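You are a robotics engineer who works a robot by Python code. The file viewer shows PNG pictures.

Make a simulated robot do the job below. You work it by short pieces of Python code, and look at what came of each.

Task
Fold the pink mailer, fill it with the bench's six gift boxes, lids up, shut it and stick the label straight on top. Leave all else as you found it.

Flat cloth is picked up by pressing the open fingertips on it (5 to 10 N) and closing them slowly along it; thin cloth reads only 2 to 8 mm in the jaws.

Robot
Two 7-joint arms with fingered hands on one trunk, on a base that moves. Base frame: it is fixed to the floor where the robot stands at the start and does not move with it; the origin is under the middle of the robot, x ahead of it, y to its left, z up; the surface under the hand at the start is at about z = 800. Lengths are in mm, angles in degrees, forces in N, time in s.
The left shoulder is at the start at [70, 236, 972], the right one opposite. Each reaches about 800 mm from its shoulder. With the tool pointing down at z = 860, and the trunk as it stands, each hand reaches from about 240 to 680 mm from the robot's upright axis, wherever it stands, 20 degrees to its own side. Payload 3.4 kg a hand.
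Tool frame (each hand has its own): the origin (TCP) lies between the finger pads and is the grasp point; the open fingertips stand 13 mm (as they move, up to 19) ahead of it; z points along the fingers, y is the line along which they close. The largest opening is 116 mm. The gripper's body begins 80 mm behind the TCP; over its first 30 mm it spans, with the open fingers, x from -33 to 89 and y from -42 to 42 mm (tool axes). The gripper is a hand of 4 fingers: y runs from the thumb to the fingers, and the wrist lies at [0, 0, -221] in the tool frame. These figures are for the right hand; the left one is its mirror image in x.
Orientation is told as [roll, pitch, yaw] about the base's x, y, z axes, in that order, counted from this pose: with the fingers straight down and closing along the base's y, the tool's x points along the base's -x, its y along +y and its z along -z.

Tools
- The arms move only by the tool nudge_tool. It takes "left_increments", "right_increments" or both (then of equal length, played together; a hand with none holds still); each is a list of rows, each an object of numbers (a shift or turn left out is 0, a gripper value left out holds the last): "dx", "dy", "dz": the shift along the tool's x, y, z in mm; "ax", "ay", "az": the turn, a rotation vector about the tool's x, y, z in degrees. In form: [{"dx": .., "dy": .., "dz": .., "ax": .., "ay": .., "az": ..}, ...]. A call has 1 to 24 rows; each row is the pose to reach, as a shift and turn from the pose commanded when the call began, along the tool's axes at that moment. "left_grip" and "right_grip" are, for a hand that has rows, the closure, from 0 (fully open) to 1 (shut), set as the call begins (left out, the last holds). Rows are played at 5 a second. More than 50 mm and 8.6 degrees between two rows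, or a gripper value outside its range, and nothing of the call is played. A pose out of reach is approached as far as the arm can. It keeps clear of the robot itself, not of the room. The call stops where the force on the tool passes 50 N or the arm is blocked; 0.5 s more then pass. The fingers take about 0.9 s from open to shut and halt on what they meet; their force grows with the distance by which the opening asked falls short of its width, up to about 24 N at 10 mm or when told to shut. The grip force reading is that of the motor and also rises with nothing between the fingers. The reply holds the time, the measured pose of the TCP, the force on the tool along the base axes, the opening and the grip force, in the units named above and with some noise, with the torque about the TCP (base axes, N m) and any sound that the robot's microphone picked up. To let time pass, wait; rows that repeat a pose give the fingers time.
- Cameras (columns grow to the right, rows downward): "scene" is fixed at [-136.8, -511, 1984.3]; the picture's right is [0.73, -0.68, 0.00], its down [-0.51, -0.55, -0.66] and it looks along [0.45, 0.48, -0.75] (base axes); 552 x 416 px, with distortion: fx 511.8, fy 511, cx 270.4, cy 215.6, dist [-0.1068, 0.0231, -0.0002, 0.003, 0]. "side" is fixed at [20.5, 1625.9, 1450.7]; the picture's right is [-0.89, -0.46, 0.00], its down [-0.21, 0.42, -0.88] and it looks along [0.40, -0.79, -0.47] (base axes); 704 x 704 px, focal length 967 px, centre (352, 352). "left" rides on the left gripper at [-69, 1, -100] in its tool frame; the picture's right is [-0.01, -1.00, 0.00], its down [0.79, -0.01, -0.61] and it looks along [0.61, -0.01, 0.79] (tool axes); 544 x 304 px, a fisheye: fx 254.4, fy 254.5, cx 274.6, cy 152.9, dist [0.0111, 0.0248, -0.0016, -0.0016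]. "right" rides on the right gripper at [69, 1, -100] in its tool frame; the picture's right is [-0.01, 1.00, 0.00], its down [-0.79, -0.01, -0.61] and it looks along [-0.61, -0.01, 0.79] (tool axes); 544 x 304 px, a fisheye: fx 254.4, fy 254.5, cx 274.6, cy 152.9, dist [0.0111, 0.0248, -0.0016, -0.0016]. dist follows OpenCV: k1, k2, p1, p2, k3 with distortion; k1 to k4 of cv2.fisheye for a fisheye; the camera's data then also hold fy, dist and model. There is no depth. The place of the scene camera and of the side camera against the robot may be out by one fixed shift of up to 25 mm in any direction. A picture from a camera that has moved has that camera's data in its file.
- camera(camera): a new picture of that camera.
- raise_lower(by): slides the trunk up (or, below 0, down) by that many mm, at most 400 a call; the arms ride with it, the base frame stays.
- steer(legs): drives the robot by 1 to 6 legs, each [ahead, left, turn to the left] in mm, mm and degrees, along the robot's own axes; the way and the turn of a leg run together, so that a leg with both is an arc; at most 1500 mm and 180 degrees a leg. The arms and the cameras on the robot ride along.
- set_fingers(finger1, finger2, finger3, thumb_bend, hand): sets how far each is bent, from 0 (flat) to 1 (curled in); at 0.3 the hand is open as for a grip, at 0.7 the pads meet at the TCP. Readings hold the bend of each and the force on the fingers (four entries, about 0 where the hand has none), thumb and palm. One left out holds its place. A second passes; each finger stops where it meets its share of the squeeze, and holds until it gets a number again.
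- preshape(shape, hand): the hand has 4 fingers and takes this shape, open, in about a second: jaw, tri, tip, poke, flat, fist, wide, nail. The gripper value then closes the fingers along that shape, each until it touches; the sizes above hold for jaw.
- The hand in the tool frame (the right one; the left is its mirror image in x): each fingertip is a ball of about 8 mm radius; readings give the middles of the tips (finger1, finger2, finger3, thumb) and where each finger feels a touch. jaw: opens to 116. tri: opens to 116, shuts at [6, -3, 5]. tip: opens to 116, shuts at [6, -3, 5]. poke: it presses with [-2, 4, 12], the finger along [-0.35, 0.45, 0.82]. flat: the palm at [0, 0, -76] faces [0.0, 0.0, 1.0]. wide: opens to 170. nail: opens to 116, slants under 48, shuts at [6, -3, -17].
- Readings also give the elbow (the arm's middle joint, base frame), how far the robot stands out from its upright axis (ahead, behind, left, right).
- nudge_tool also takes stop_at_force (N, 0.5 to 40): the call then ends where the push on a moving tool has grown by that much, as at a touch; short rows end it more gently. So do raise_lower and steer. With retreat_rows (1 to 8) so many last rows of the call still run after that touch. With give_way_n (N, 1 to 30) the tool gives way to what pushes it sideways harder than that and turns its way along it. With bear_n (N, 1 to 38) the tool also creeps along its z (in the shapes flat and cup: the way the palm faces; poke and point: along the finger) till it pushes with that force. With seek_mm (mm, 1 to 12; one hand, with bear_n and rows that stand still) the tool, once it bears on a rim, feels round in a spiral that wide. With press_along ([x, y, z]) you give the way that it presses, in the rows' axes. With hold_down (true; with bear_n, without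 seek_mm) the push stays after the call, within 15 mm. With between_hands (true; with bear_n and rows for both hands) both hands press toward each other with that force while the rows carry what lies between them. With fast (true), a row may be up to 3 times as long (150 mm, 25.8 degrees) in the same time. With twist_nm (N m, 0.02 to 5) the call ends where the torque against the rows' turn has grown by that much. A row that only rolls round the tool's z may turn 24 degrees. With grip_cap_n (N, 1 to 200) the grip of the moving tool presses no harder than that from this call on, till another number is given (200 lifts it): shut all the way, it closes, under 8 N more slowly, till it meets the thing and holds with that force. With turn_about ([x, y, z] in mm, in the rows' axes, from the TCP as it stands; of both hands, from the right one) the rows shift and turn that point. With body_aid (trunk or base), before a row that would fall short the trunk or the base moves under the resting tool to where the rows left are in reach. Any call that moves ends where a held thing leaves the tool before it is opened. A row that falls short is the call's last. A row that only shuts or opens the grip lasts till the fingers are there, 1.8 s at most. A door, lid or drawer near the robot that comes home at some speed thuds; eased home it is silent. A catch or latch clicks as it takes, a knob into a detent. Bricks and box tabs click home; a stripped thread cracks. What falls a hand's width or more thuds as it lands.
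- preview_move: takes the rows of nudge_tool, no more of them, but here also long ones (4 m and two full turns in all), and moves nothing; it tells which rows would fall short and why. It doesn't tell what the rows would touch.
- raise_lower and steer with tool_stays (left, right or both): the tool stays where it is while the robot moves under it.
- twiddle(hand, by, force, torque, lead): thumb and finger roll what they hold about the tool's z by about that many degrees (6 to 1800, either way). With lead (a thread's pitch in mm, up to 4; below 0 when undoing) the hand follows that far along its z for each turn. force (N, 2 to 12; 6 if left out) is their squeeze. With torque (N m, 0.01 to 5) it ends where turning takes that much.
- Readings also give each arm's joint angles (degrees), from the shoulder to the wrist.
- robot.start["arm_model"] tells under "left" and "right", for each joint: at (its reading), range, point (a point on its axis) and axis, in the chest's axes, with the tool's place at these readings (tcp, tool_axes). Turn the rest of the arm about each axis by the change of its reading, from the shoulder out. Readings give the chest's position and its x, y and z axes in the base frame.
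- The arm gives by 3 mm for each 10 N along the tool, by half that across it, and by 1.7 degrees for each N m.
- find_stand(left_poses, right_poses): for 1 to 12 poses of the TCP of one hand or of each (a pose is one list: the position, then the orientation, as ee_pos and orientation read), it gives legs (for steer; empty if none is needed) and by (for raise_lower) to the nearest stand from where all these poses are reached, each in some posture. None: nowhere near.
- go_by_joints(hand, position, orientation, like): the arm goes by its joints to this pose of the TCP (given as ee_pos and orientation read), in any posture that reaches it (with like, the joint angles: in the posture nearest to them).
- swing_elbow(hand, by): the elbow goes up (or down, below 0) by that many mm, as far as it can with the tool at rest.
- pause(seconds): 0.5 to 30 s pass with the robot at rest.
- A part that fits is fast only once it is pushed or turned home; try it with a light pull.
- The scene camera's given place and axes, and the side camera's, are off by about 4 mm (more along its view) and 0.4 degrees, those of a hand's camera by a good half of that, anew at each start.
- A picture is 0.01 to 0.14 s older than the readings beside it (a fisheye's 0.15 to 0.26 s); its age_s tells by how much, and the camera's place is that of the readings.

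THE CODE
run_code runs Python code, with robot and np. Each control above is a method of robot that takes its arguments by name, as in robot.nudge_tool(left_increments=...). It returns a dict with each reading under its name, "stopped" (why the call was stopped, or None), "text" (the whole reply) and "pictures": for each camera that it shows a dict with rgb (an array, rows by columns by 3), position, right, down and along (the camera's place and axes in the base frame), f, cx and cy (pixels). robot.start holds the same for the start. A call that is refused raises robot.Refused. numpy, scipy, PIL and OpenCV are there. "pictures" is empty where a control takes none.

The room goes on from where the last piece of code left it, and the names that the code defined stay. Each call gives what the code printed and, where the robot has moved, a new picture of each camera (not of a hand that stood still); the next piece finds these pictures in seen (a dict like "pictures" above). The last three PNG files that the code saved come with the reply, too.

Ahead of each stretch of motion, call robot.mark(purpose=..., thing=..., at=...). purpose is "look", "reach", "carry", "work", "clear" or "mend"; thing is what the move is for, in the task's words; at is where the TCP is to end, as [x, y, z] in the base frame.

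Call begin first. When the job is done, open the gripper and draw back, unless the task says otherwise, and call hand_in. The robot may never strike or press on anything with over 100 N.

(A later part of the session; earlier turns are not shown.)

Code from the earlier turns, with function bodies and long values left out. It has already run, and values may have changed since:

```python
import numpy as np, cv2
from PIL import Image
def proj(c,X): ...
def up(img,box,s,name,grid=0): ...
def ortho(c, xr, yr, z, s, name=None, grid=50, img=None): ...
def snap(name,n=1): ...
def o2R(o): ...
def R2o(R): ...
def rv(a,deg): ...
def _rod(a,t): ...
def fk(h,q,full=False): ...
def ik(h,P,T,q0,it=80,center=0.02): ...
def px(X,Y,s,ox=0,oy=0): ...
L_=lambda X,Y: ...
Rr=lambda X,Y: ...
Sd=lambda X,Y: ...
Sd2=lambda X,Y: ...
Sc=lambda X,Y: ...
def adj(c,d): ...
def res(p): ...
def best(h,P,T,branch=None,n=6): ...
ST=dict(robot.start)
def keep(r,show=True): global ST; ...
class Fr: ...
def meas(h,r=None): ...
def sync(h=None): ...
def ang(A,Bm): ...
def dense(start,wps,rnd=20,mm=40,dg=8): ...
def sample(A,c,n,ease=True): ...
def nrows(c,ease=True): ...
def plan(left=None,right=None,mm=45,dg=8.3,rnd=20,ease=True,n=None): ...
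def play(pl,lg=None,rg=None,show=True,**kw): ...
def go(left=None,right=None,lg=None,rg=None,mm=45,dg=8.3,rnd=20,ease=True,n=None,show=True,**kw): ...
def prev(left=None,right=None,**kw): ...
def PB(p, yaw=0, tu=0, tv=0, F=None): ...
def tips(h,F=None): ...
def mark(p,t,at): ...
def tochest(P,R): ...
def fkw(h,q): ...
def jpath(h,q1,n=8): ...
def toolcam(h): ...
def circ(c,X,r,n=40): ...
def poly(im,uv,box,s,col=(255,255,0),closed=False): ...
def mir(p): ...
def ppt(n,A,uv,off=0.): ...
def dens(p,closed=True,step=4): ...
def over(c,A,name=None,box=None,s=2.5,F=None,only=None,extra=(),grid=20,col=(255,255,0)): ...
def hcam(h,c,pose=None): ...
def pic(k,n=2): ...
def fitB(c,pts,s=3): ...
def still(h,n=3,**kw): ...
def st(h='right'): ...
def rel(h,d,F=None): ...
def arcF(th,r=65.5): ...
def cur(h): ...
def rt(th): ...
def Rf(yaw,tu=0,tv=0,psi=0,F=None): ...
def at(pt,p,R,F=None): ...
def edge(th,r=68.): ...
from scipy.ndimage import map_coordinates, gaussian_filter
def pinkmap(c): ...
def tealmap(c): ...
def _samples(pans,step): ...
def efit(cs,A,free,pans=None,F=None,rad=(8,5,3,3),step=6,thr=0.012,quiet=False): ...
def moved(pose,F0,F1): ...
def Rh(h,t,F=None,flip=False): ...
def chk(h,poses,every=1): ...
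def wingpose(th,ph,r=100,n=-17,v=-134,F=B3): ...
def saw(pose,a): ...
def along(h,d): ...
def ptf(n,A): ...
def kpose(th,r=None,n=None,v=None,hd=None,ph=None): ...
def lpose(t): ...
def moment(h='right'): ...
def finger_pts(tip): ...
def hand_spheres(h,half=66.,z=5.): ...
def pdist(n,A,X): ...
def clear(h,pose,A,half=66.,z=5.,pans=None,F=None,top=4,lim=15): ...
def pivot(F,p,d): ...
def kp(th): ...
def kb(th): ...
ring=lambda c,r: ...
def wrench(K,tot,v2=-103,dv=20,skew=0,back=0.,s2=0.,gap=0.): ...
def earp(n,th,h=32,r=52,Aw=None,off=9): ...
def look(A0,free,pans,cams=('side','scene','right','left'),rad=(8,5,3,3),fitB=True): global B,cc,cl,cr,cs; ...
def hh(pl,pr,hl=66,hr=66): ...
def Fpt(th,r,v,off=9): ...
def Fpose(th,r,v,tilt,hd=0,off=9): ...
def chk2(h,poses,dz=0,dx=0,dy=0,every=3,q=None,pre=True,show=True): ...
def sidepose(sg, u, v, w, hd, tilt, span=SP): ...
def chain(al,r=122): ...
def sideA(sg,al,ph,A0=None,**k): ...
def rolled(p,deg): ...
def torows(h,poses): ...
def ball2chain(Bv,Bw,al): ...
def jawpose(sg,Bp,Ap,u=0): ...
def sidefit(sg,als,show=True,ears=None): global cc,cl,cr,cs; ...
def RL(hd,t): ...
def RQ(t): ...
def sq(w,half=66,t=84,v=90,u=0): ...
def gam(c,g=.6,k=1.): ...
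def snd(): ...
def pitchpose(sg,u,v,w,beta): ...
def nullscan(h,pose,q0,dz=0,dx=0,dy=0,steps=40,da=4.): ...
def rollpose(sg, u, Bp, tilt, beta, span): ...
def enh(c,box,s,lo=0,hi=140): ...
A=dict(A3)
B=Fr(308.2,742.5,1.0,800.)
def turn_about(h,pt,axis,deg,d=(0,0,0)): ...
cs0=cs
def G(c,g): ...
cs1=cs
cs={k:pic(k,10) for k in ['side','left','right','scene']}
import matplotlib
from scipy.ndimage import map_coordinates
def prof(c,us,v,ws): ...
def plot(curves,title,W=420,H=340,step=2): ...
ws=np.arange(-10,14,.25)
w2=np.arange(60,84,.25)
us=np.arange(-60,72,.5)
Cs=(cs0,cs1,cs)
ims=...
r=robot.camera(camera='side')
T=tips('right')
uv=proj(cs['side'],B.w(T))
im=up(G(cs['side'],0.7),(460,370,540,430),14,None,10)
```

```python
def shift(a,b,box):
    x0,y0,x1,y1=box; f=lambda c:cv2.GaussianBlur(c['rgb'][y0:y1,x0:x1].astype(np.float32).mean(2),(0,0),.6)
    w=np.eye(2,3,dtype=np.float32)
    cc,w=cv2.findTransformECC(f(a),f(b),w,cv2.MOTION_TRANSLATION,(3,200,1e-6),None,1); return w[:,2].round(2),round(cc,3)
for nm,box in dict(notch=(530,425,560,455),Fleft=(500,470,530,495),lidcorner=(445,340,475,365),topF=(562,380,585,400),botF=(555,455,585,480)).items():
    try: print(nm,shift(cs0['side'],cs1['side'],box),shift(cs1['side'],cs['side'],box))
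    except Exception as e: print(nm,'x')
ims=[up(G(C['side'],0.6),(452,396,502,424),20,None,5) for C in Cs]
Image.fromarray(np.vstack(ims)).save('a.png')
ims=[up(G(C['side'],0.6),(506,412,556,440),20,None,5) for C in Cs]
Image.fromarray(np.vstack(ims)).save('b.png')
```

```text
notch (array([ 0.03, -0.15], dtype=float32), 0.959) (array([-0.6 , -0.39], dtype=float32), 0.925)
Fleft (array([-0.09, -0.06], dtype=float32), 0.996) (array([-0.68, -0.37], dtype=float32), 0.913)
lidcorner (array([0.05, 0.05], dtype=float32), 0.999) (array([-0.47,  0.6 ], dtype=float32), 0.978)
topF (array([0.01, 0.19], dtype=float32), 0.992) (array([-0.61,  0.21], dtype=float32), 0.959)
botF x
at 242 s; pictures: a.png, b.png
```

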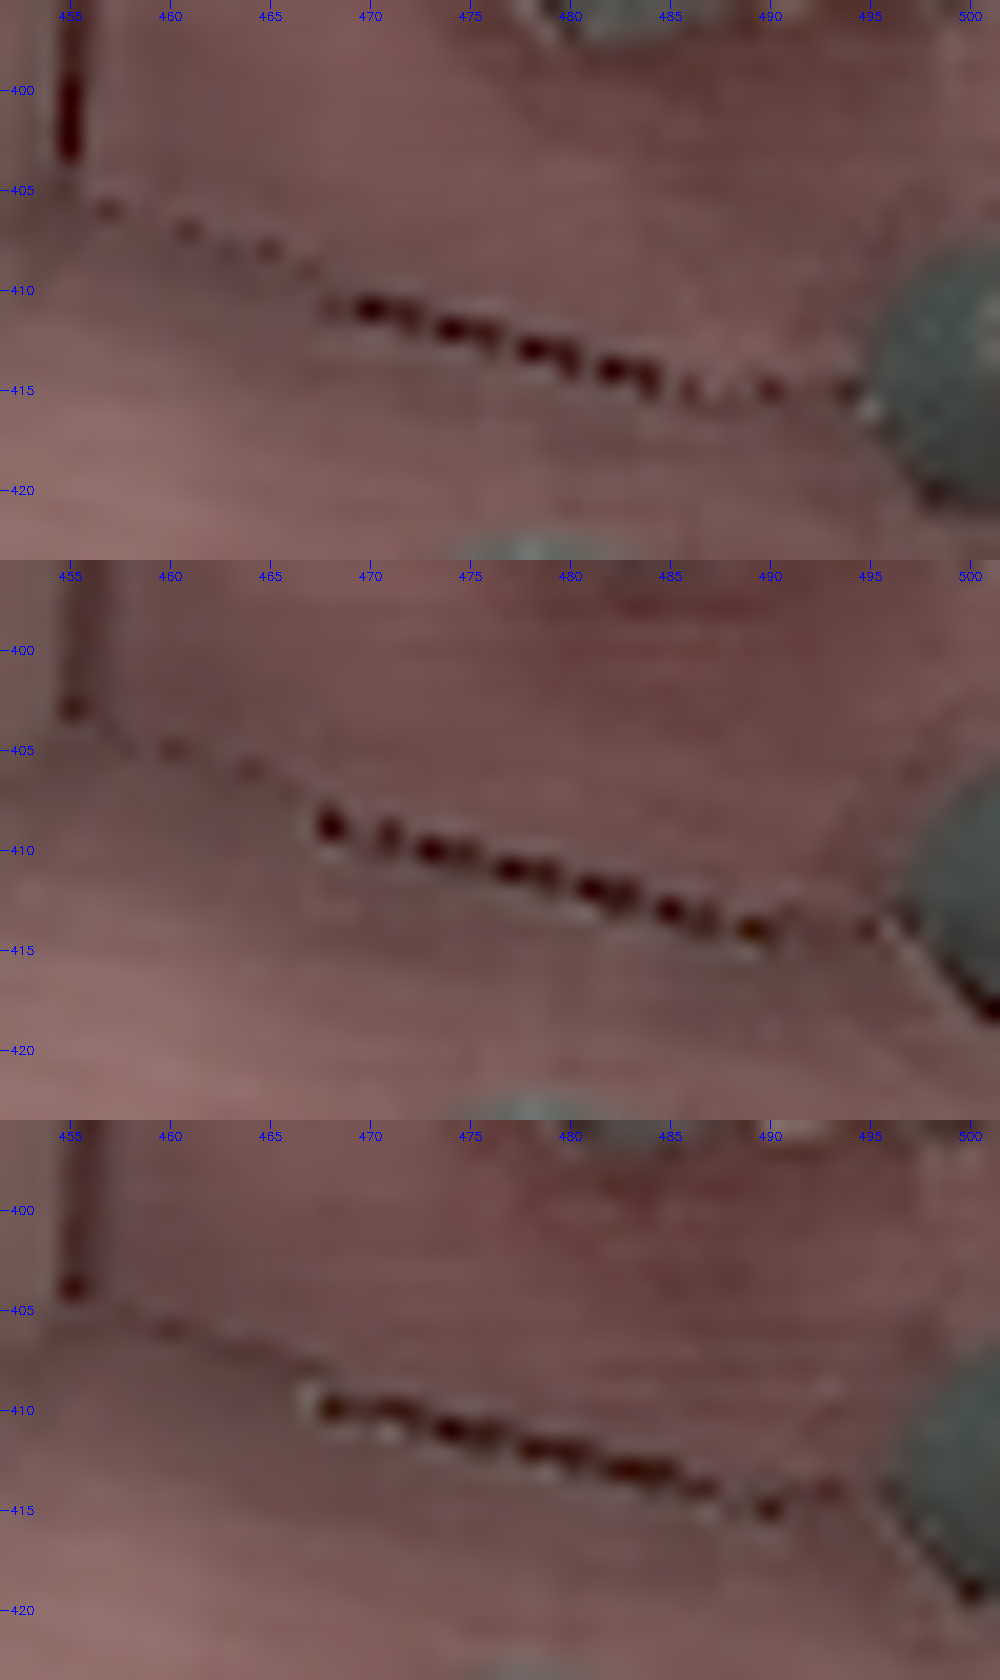

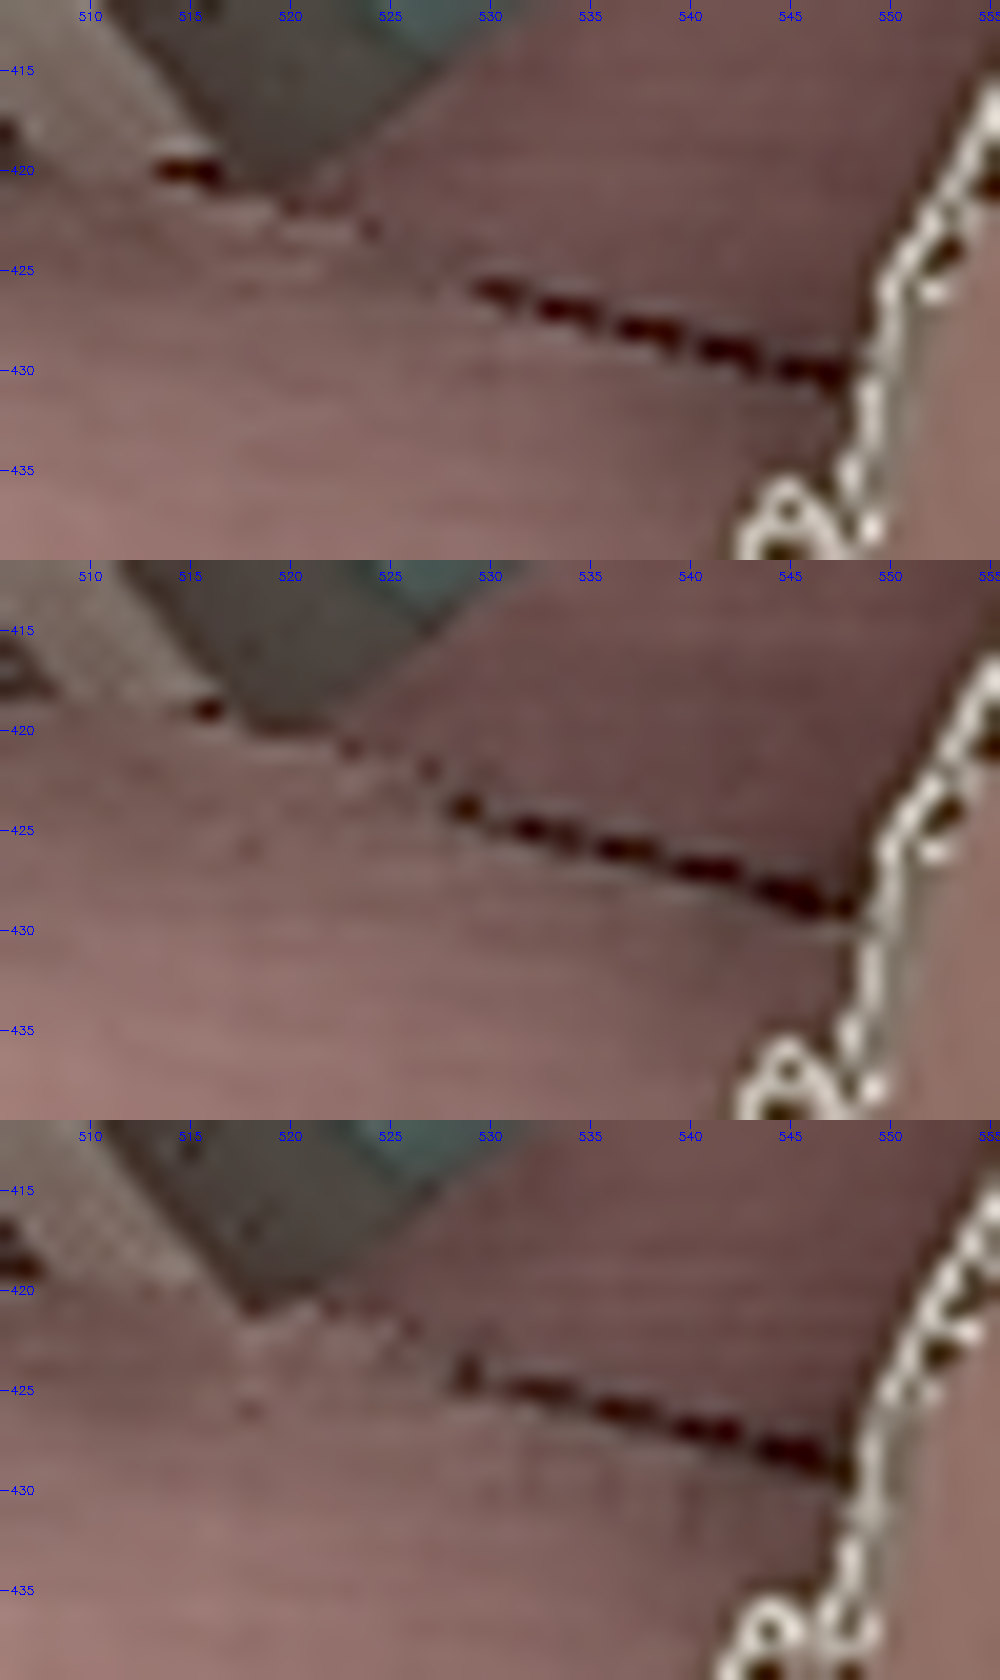

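```python
Rp=[rel('right',np.array([-5.5,1.5,13.5])*s) for s in (0.3,0.65,0.9,1)]
r=play({'right':Rp}); snd(); st('right'); st('left'); print(ST['right_fingertips'],ST['right_touch'],ST['right_torque'])
cs2=cs
cs={k:pic(k,8) for k in ['side','right']}
ims=[up(G(C['side'],0.6),(452,396,502,424),20,None,5) for C in (cs2,cs)]
Image.fromarray(np.vstack(ims)).save('a.png')
up(G(cs['right'],0.7),(0,0,544,304),2.2,'b.png',20)
ims=[up(G(C['side'],0.6),(452,348,502,376),20,None,5) for C in (cs2,cs)]
Image.fromarray(np.vstack(ims)).save('c.png')
```

```text
t=243.4 stop=None
  l pos [308.2, 834.9, 886.5] ori [5.5, -83.1, -95.2] F [-1.7, 0.7, 22.0] w 26.6 gf 0.0
  r pos [327.5, 634.9, 833.6] ori [0.3, -46.7, 0.9] F [3.7, 0.5, 11.6] w 15.4 gf 5.1
   sounds: []
   right tcp [  17.4 -107.9   33.6] cmd [  18.8 -110.    28.2] F [ 3.7  0.4 11.6] ff [1.9, 3.1, 2.5, 0.1, 1.2, 15.8] 
   tips [[5.8, -101.9, 18.3], [33.7, -102.3, 44.1], [33.7, -124.0, 44.6], [8.2, -124.0, 17.5]]
   left tcp [ 1.6 92.4 86.5] cmd [ 0.6 94.5 79.2] F [-1.7  0.7 22. ] ff [0.0, 13.0, 9.0, 0.0, 0.0, 0.0] 
   tips [[23.5, 86.1, 105.4], [22.2, 89.2, 67.2], [-21.4, 89.9, 66.8], [-20.8, 85.9, 104.3]]
[[19.1, 6.0, 2.1], [-18.8, 5.6, 4.7], [-19.2, -16.1, 4.2], [18.0, -16.1, 4.3]] [[19.2, -0.6, 2.6], [-18.1, -0.8, 4.0], [-18.7, -10.5, 3.8], [17.8, -10.0, 4.2]] [-0.02, 1.55, 0.07]
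at 243 s; pictures: scene, side, a.png, b.png, c.png
```

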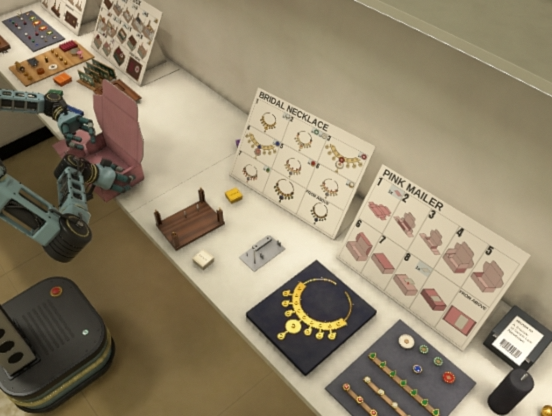

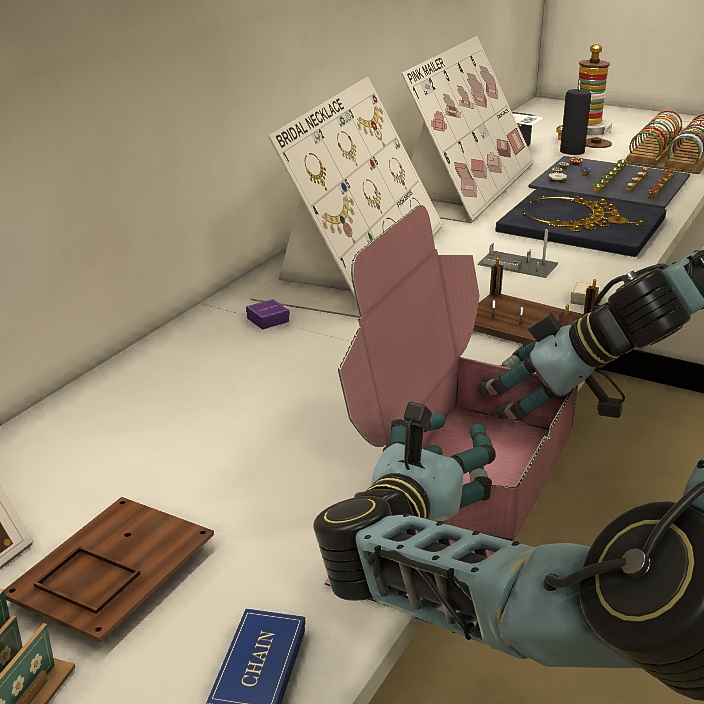

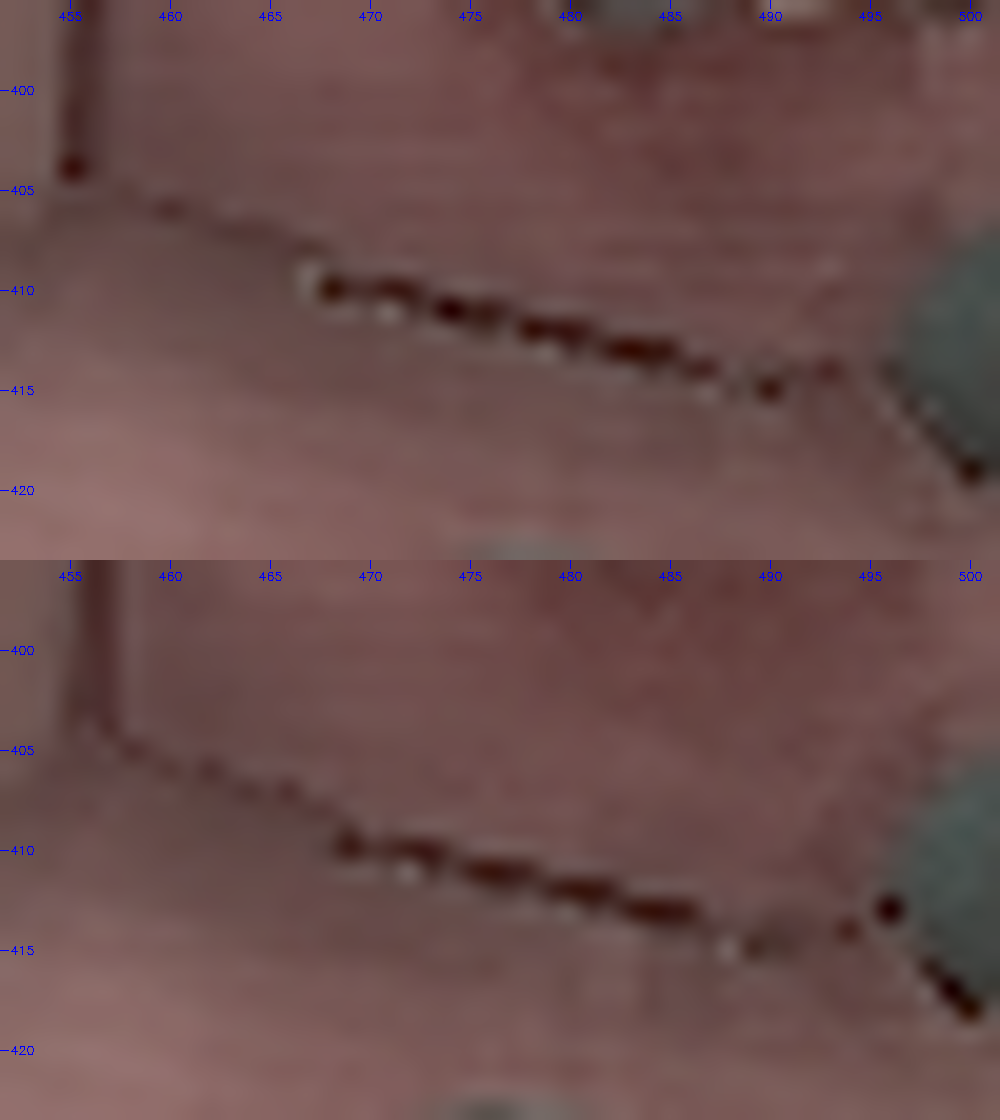

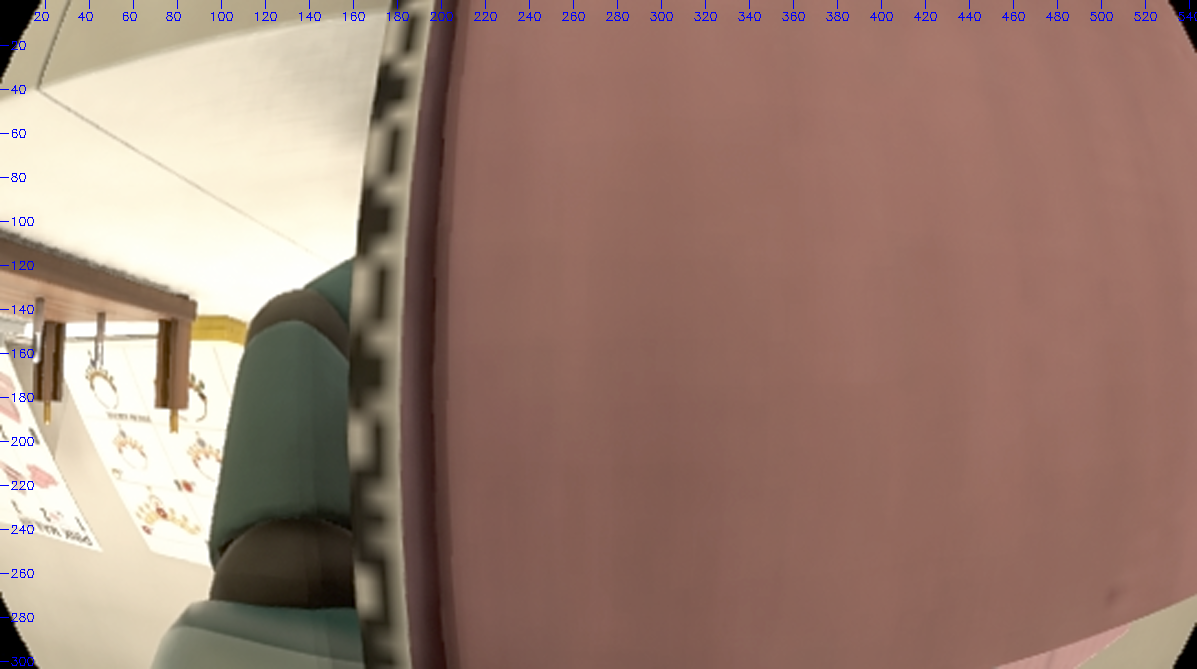

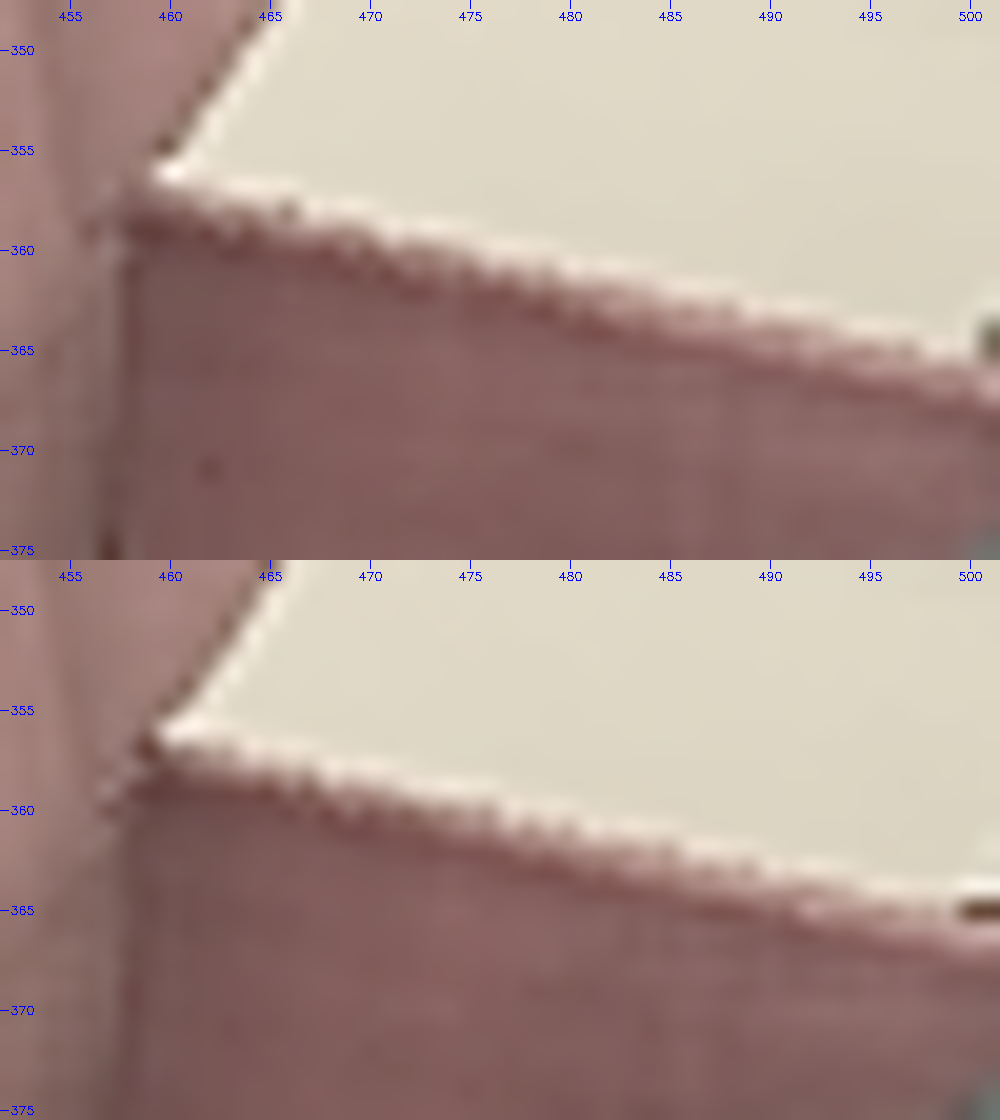

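```python
Rp=[rel('right',np.array([0,0.7,6.5])*s) for s in (0.5,0.9,1)]
r=play({'right':Rp},show=False); snd(); st('right'); print(ST['right_fingertips'],ST['right_touch'],ST['right_torque'])
cs3=cs
cs={k:pic(k,8) for k in ['side','right']}
ims=[np.hstack([up(G(C['side'],0.6),(452,398,502,422),12,None,5),up(G(C['side'],0.6),(510,412,560,436),12,None,5)]) for C in (cs0,cs2,cs3,cs)]
Image.fromarray(np.vstack(ims)).save('a.png')
up(G(cs['right'],0.7),(0,0,544,304),2.2,'b.png',20)
ims=[up(G(C['side'],0.6),(452,348,502,376),20,None,5) for C in (cs3,cs)]
Image.fromarray(np.vstack(ims)).save('c.png')
```

```text
sounds: []
   right tcp [  18.2 -108.9   35.9] cmd [  18.8 -109.3   34.7] F [0.6 0.1 1.1] ff [0.7, 1.6, 1.9, 0.0, 0.2, 3.5] 
   tips [[7.1, -102.8, 20.2], [34.2, -103.4, 46.9], [33.2, -126.0, 47.2], [9.6, -127.4, 19.6]]
[[19.1, 6.0, 2.1], [-18.8, 5.6, 4.7], [-18.5, -17.0, 3.7], [17.8, -18.6, 4.3]] [[18.8, -1.5, 2.8], [-18.7, -1.2, 4.4], [-19.1, -9.9, 4.6], None] [0.01, 0.39, 0.02]
at 245 s; pictures: scene, right, side, a.png, b.png, c.png
```

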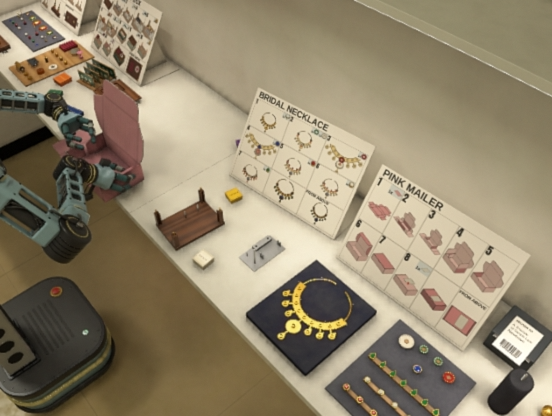

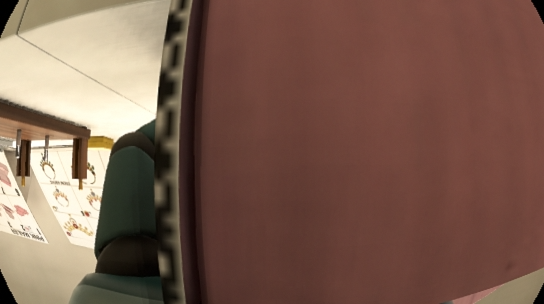

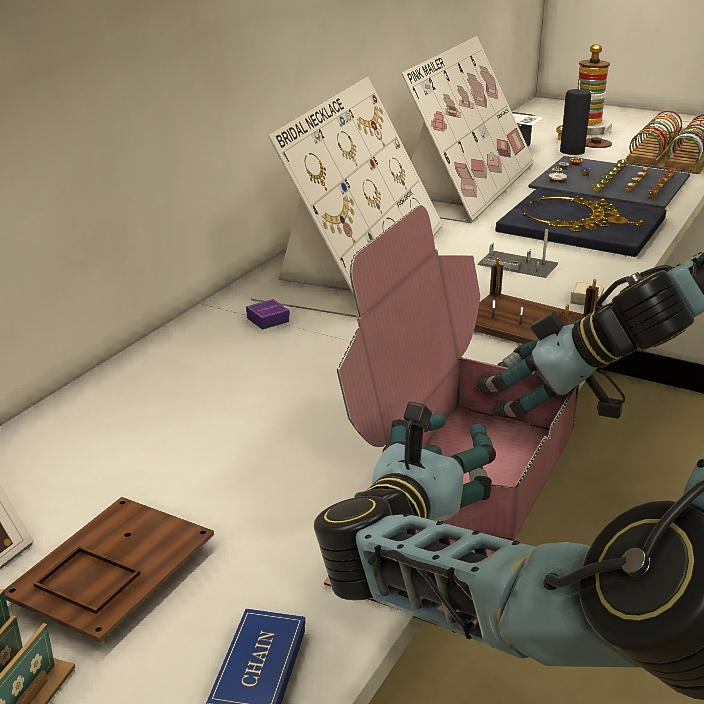

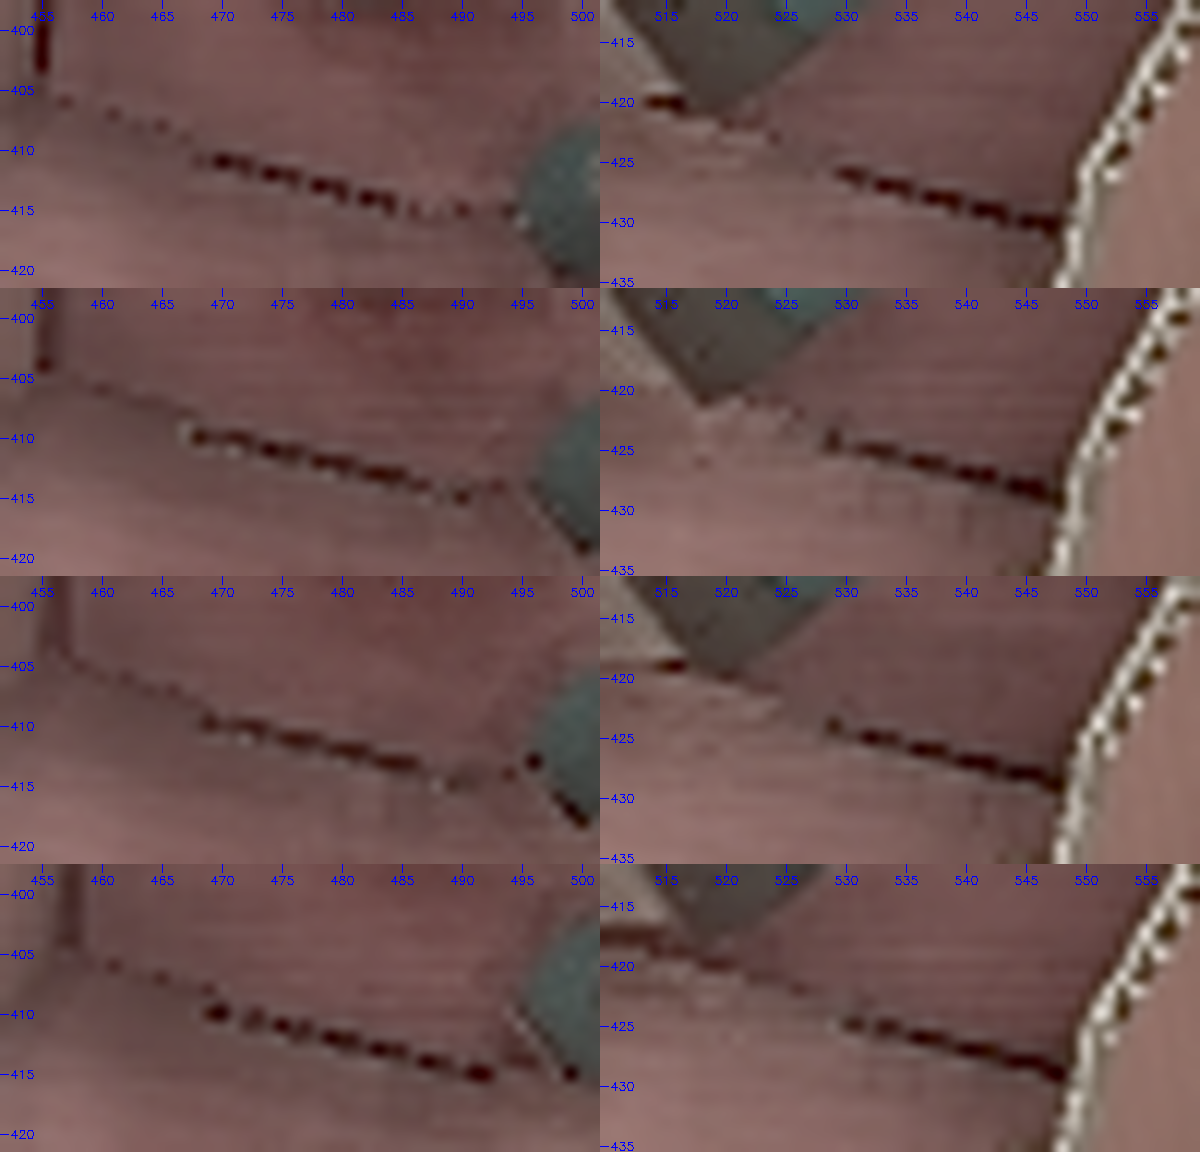

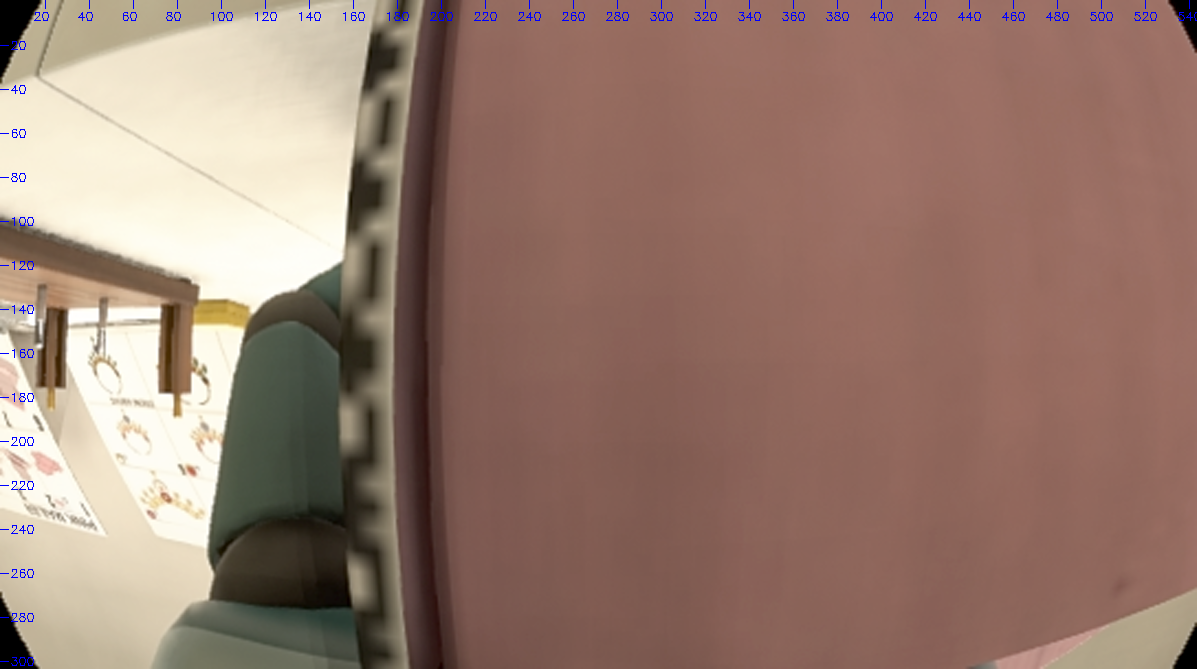

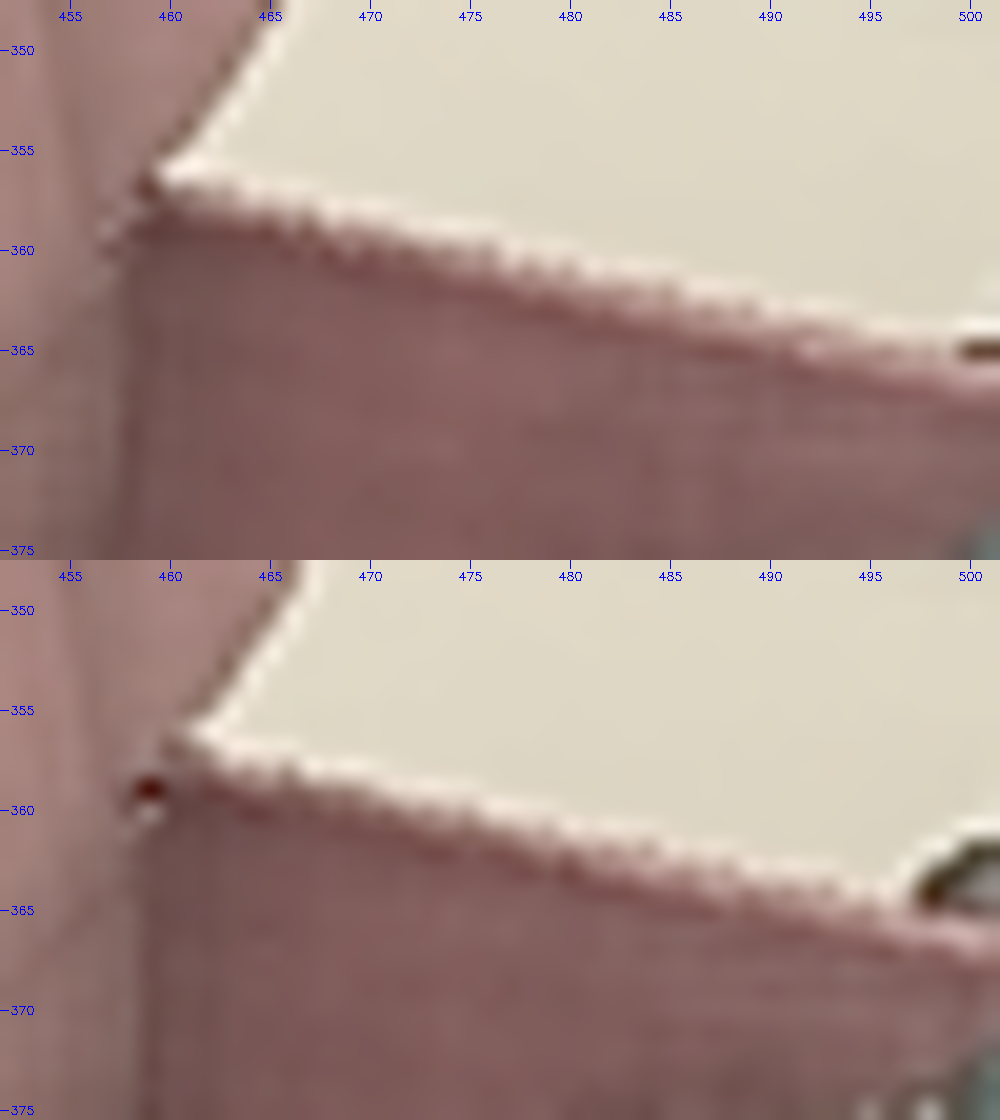

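```python
Rp=[rel('right',np.array([0,0,3.0])*s) for s in (0.3,0.7,1,1)]
r=play({'right':Rp},rg=0.72,show=False); snd(); st('right'); print(ST['right_fingertips'],ST['right_touch'],ST['right_torque'])
cs4=cs
cs={k:pic(k,8) for k in ['side','right']}
ims=[np.hstack([up(G(C['side'],0.6),(452,398,502,428),12,None,5),up(G(C['side'],0.6),(510,412,560,442),12,None,5)]) for C in (cs4,cs)]
Image.fromarray(np.vstack(ims)).save('a.png')
up(G(cs['right'],0.7),(0,0,544,304),2.2,'b.png',20)
up(G(cs['side'],0.7),(445,345,585,455),8,'c.png',10)
```

```text
sounds: []
   right tcp [  18.7 -108.6   39. ] cmd [  18.8 -109.3   37.7] F [1.2 1.4 1.2] ff [1.0, 0.1, 0.0, 0.1, 0.0, 1.1] 
   tips [[10.3, -84.4, 20.7], [35.2, -84.1, 50.3], [35.4, -132.8, 50.1], [10.8, -132.3, 21.9]]
[[19.4, 24.2, 5.6], [-19.3, 24.6, 5.0], [-19.4, -24.1, 5.3], [18.0, -23.7, 5.3]] [[20.2, 17.1, 6.2], None, None, None] [0.02, 0.07, 0.0]
at 247 s; pictures: scene, right, side, a.png, b.png, c.png
```

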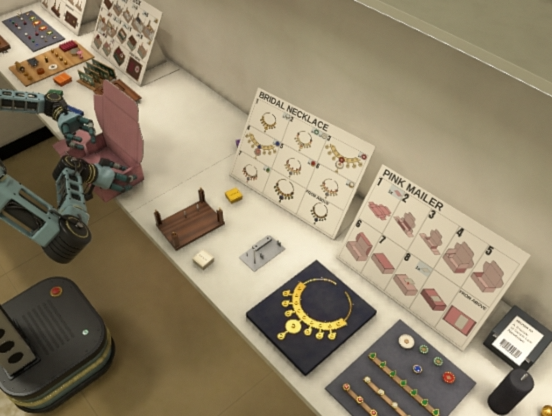

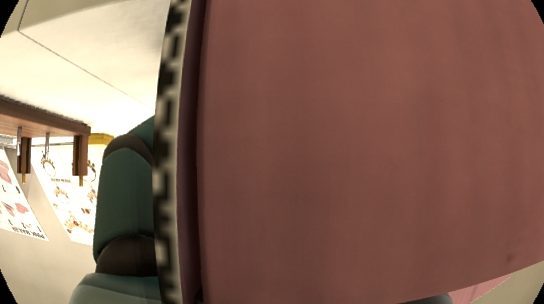

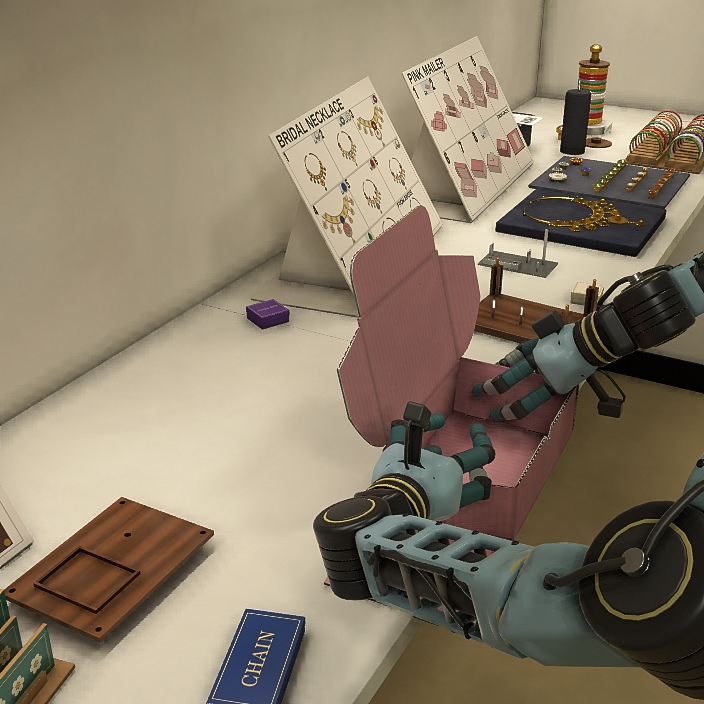

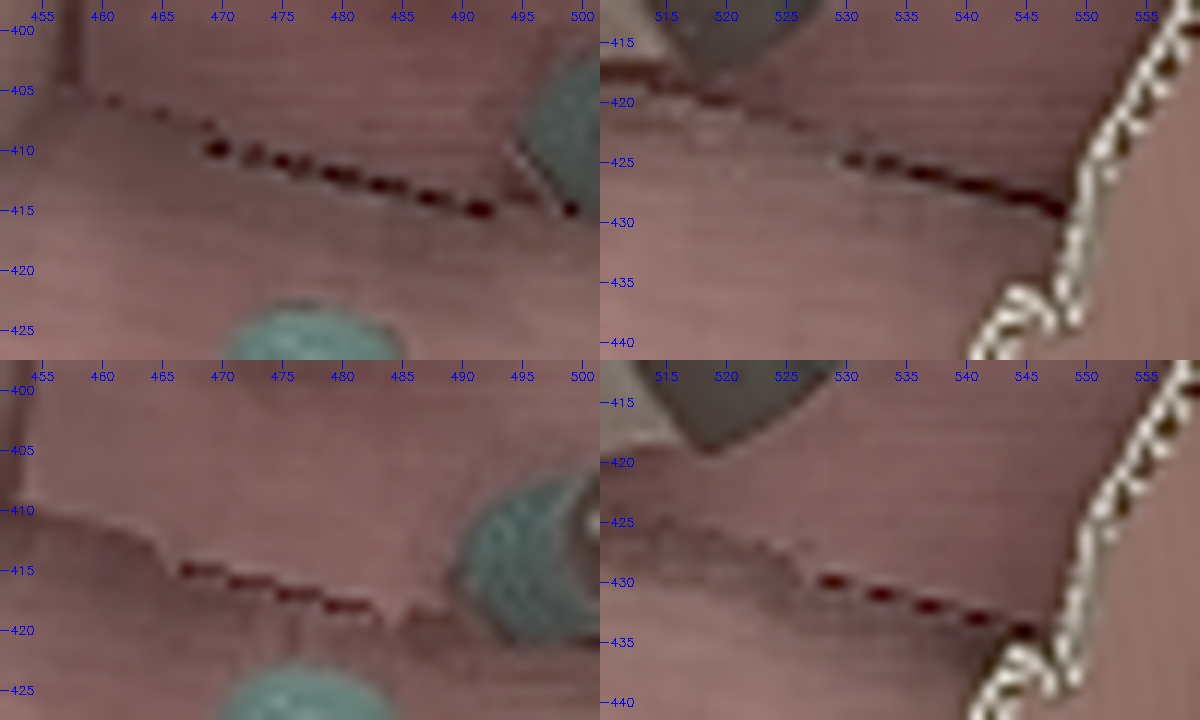

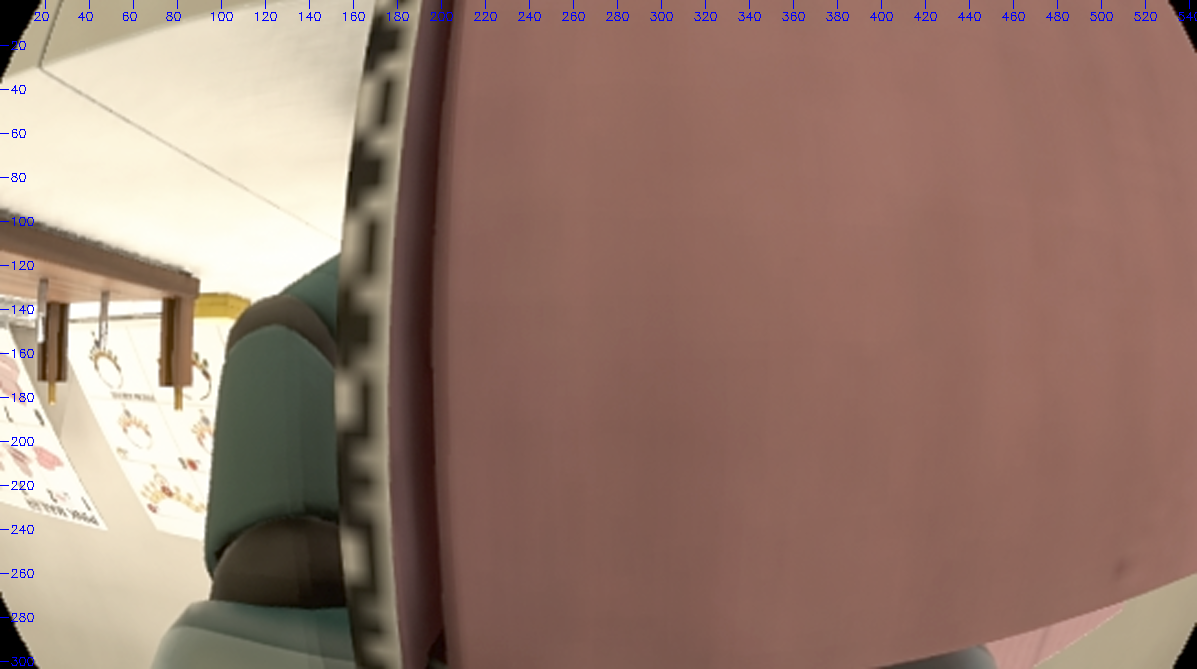

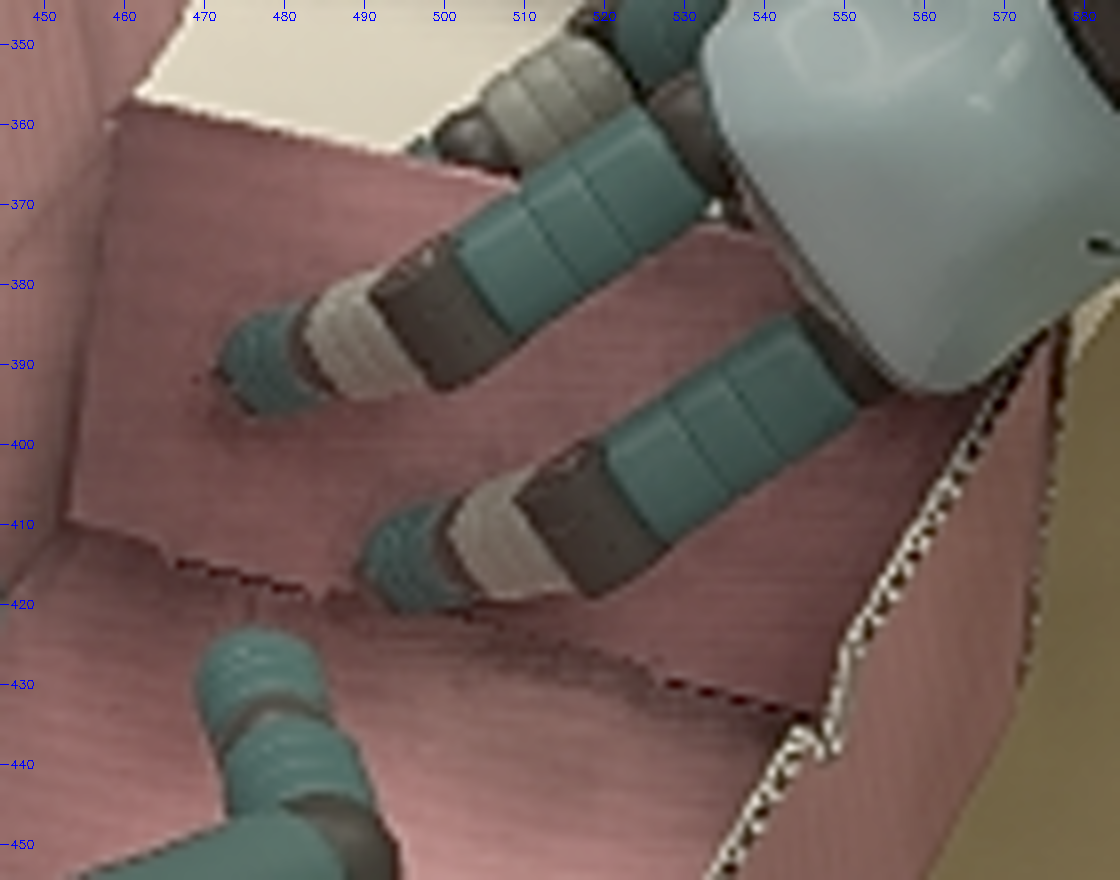

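```python
cs={k:pic(k,8) for k in ['side','right','left','scene']}
A1=sideA(-1,90,165,A,F=92,K=90,sR=60,iR=105)
B1,A2=efit([cs['side'],cs['scene'],cs['left']],A1,['x','y','yaw','F','K','lid'],pans=['F','K','lid','T','oR','efL','ekL'],rad=(4,3,2,2))
over(cs['side'],A2,'a.png',(400,330,600,560),5,F=B1,only=['base','F','K','oR','sR','iR','efL','ekL'])
over(cs['left'],A2,'b.png',(140,10,420,290),4,F=B1,only=['base','F','K','oR','sR','iR','efL','ekL'])
over(cs['right'],A2,'c.png',(0,0,544,304),2.2,F=B1,only=['base','F','oR','sR','iR'])
```

```text
fit {'x': 306.9, 'y': 740.2, 'yaw': 0.9, 'F': 93.8, 'K': 89.6, 'lid': -12.9} n [155, 177, 32] med 0.48
at 247 s; pictures: a.png, b.png, c.png
```

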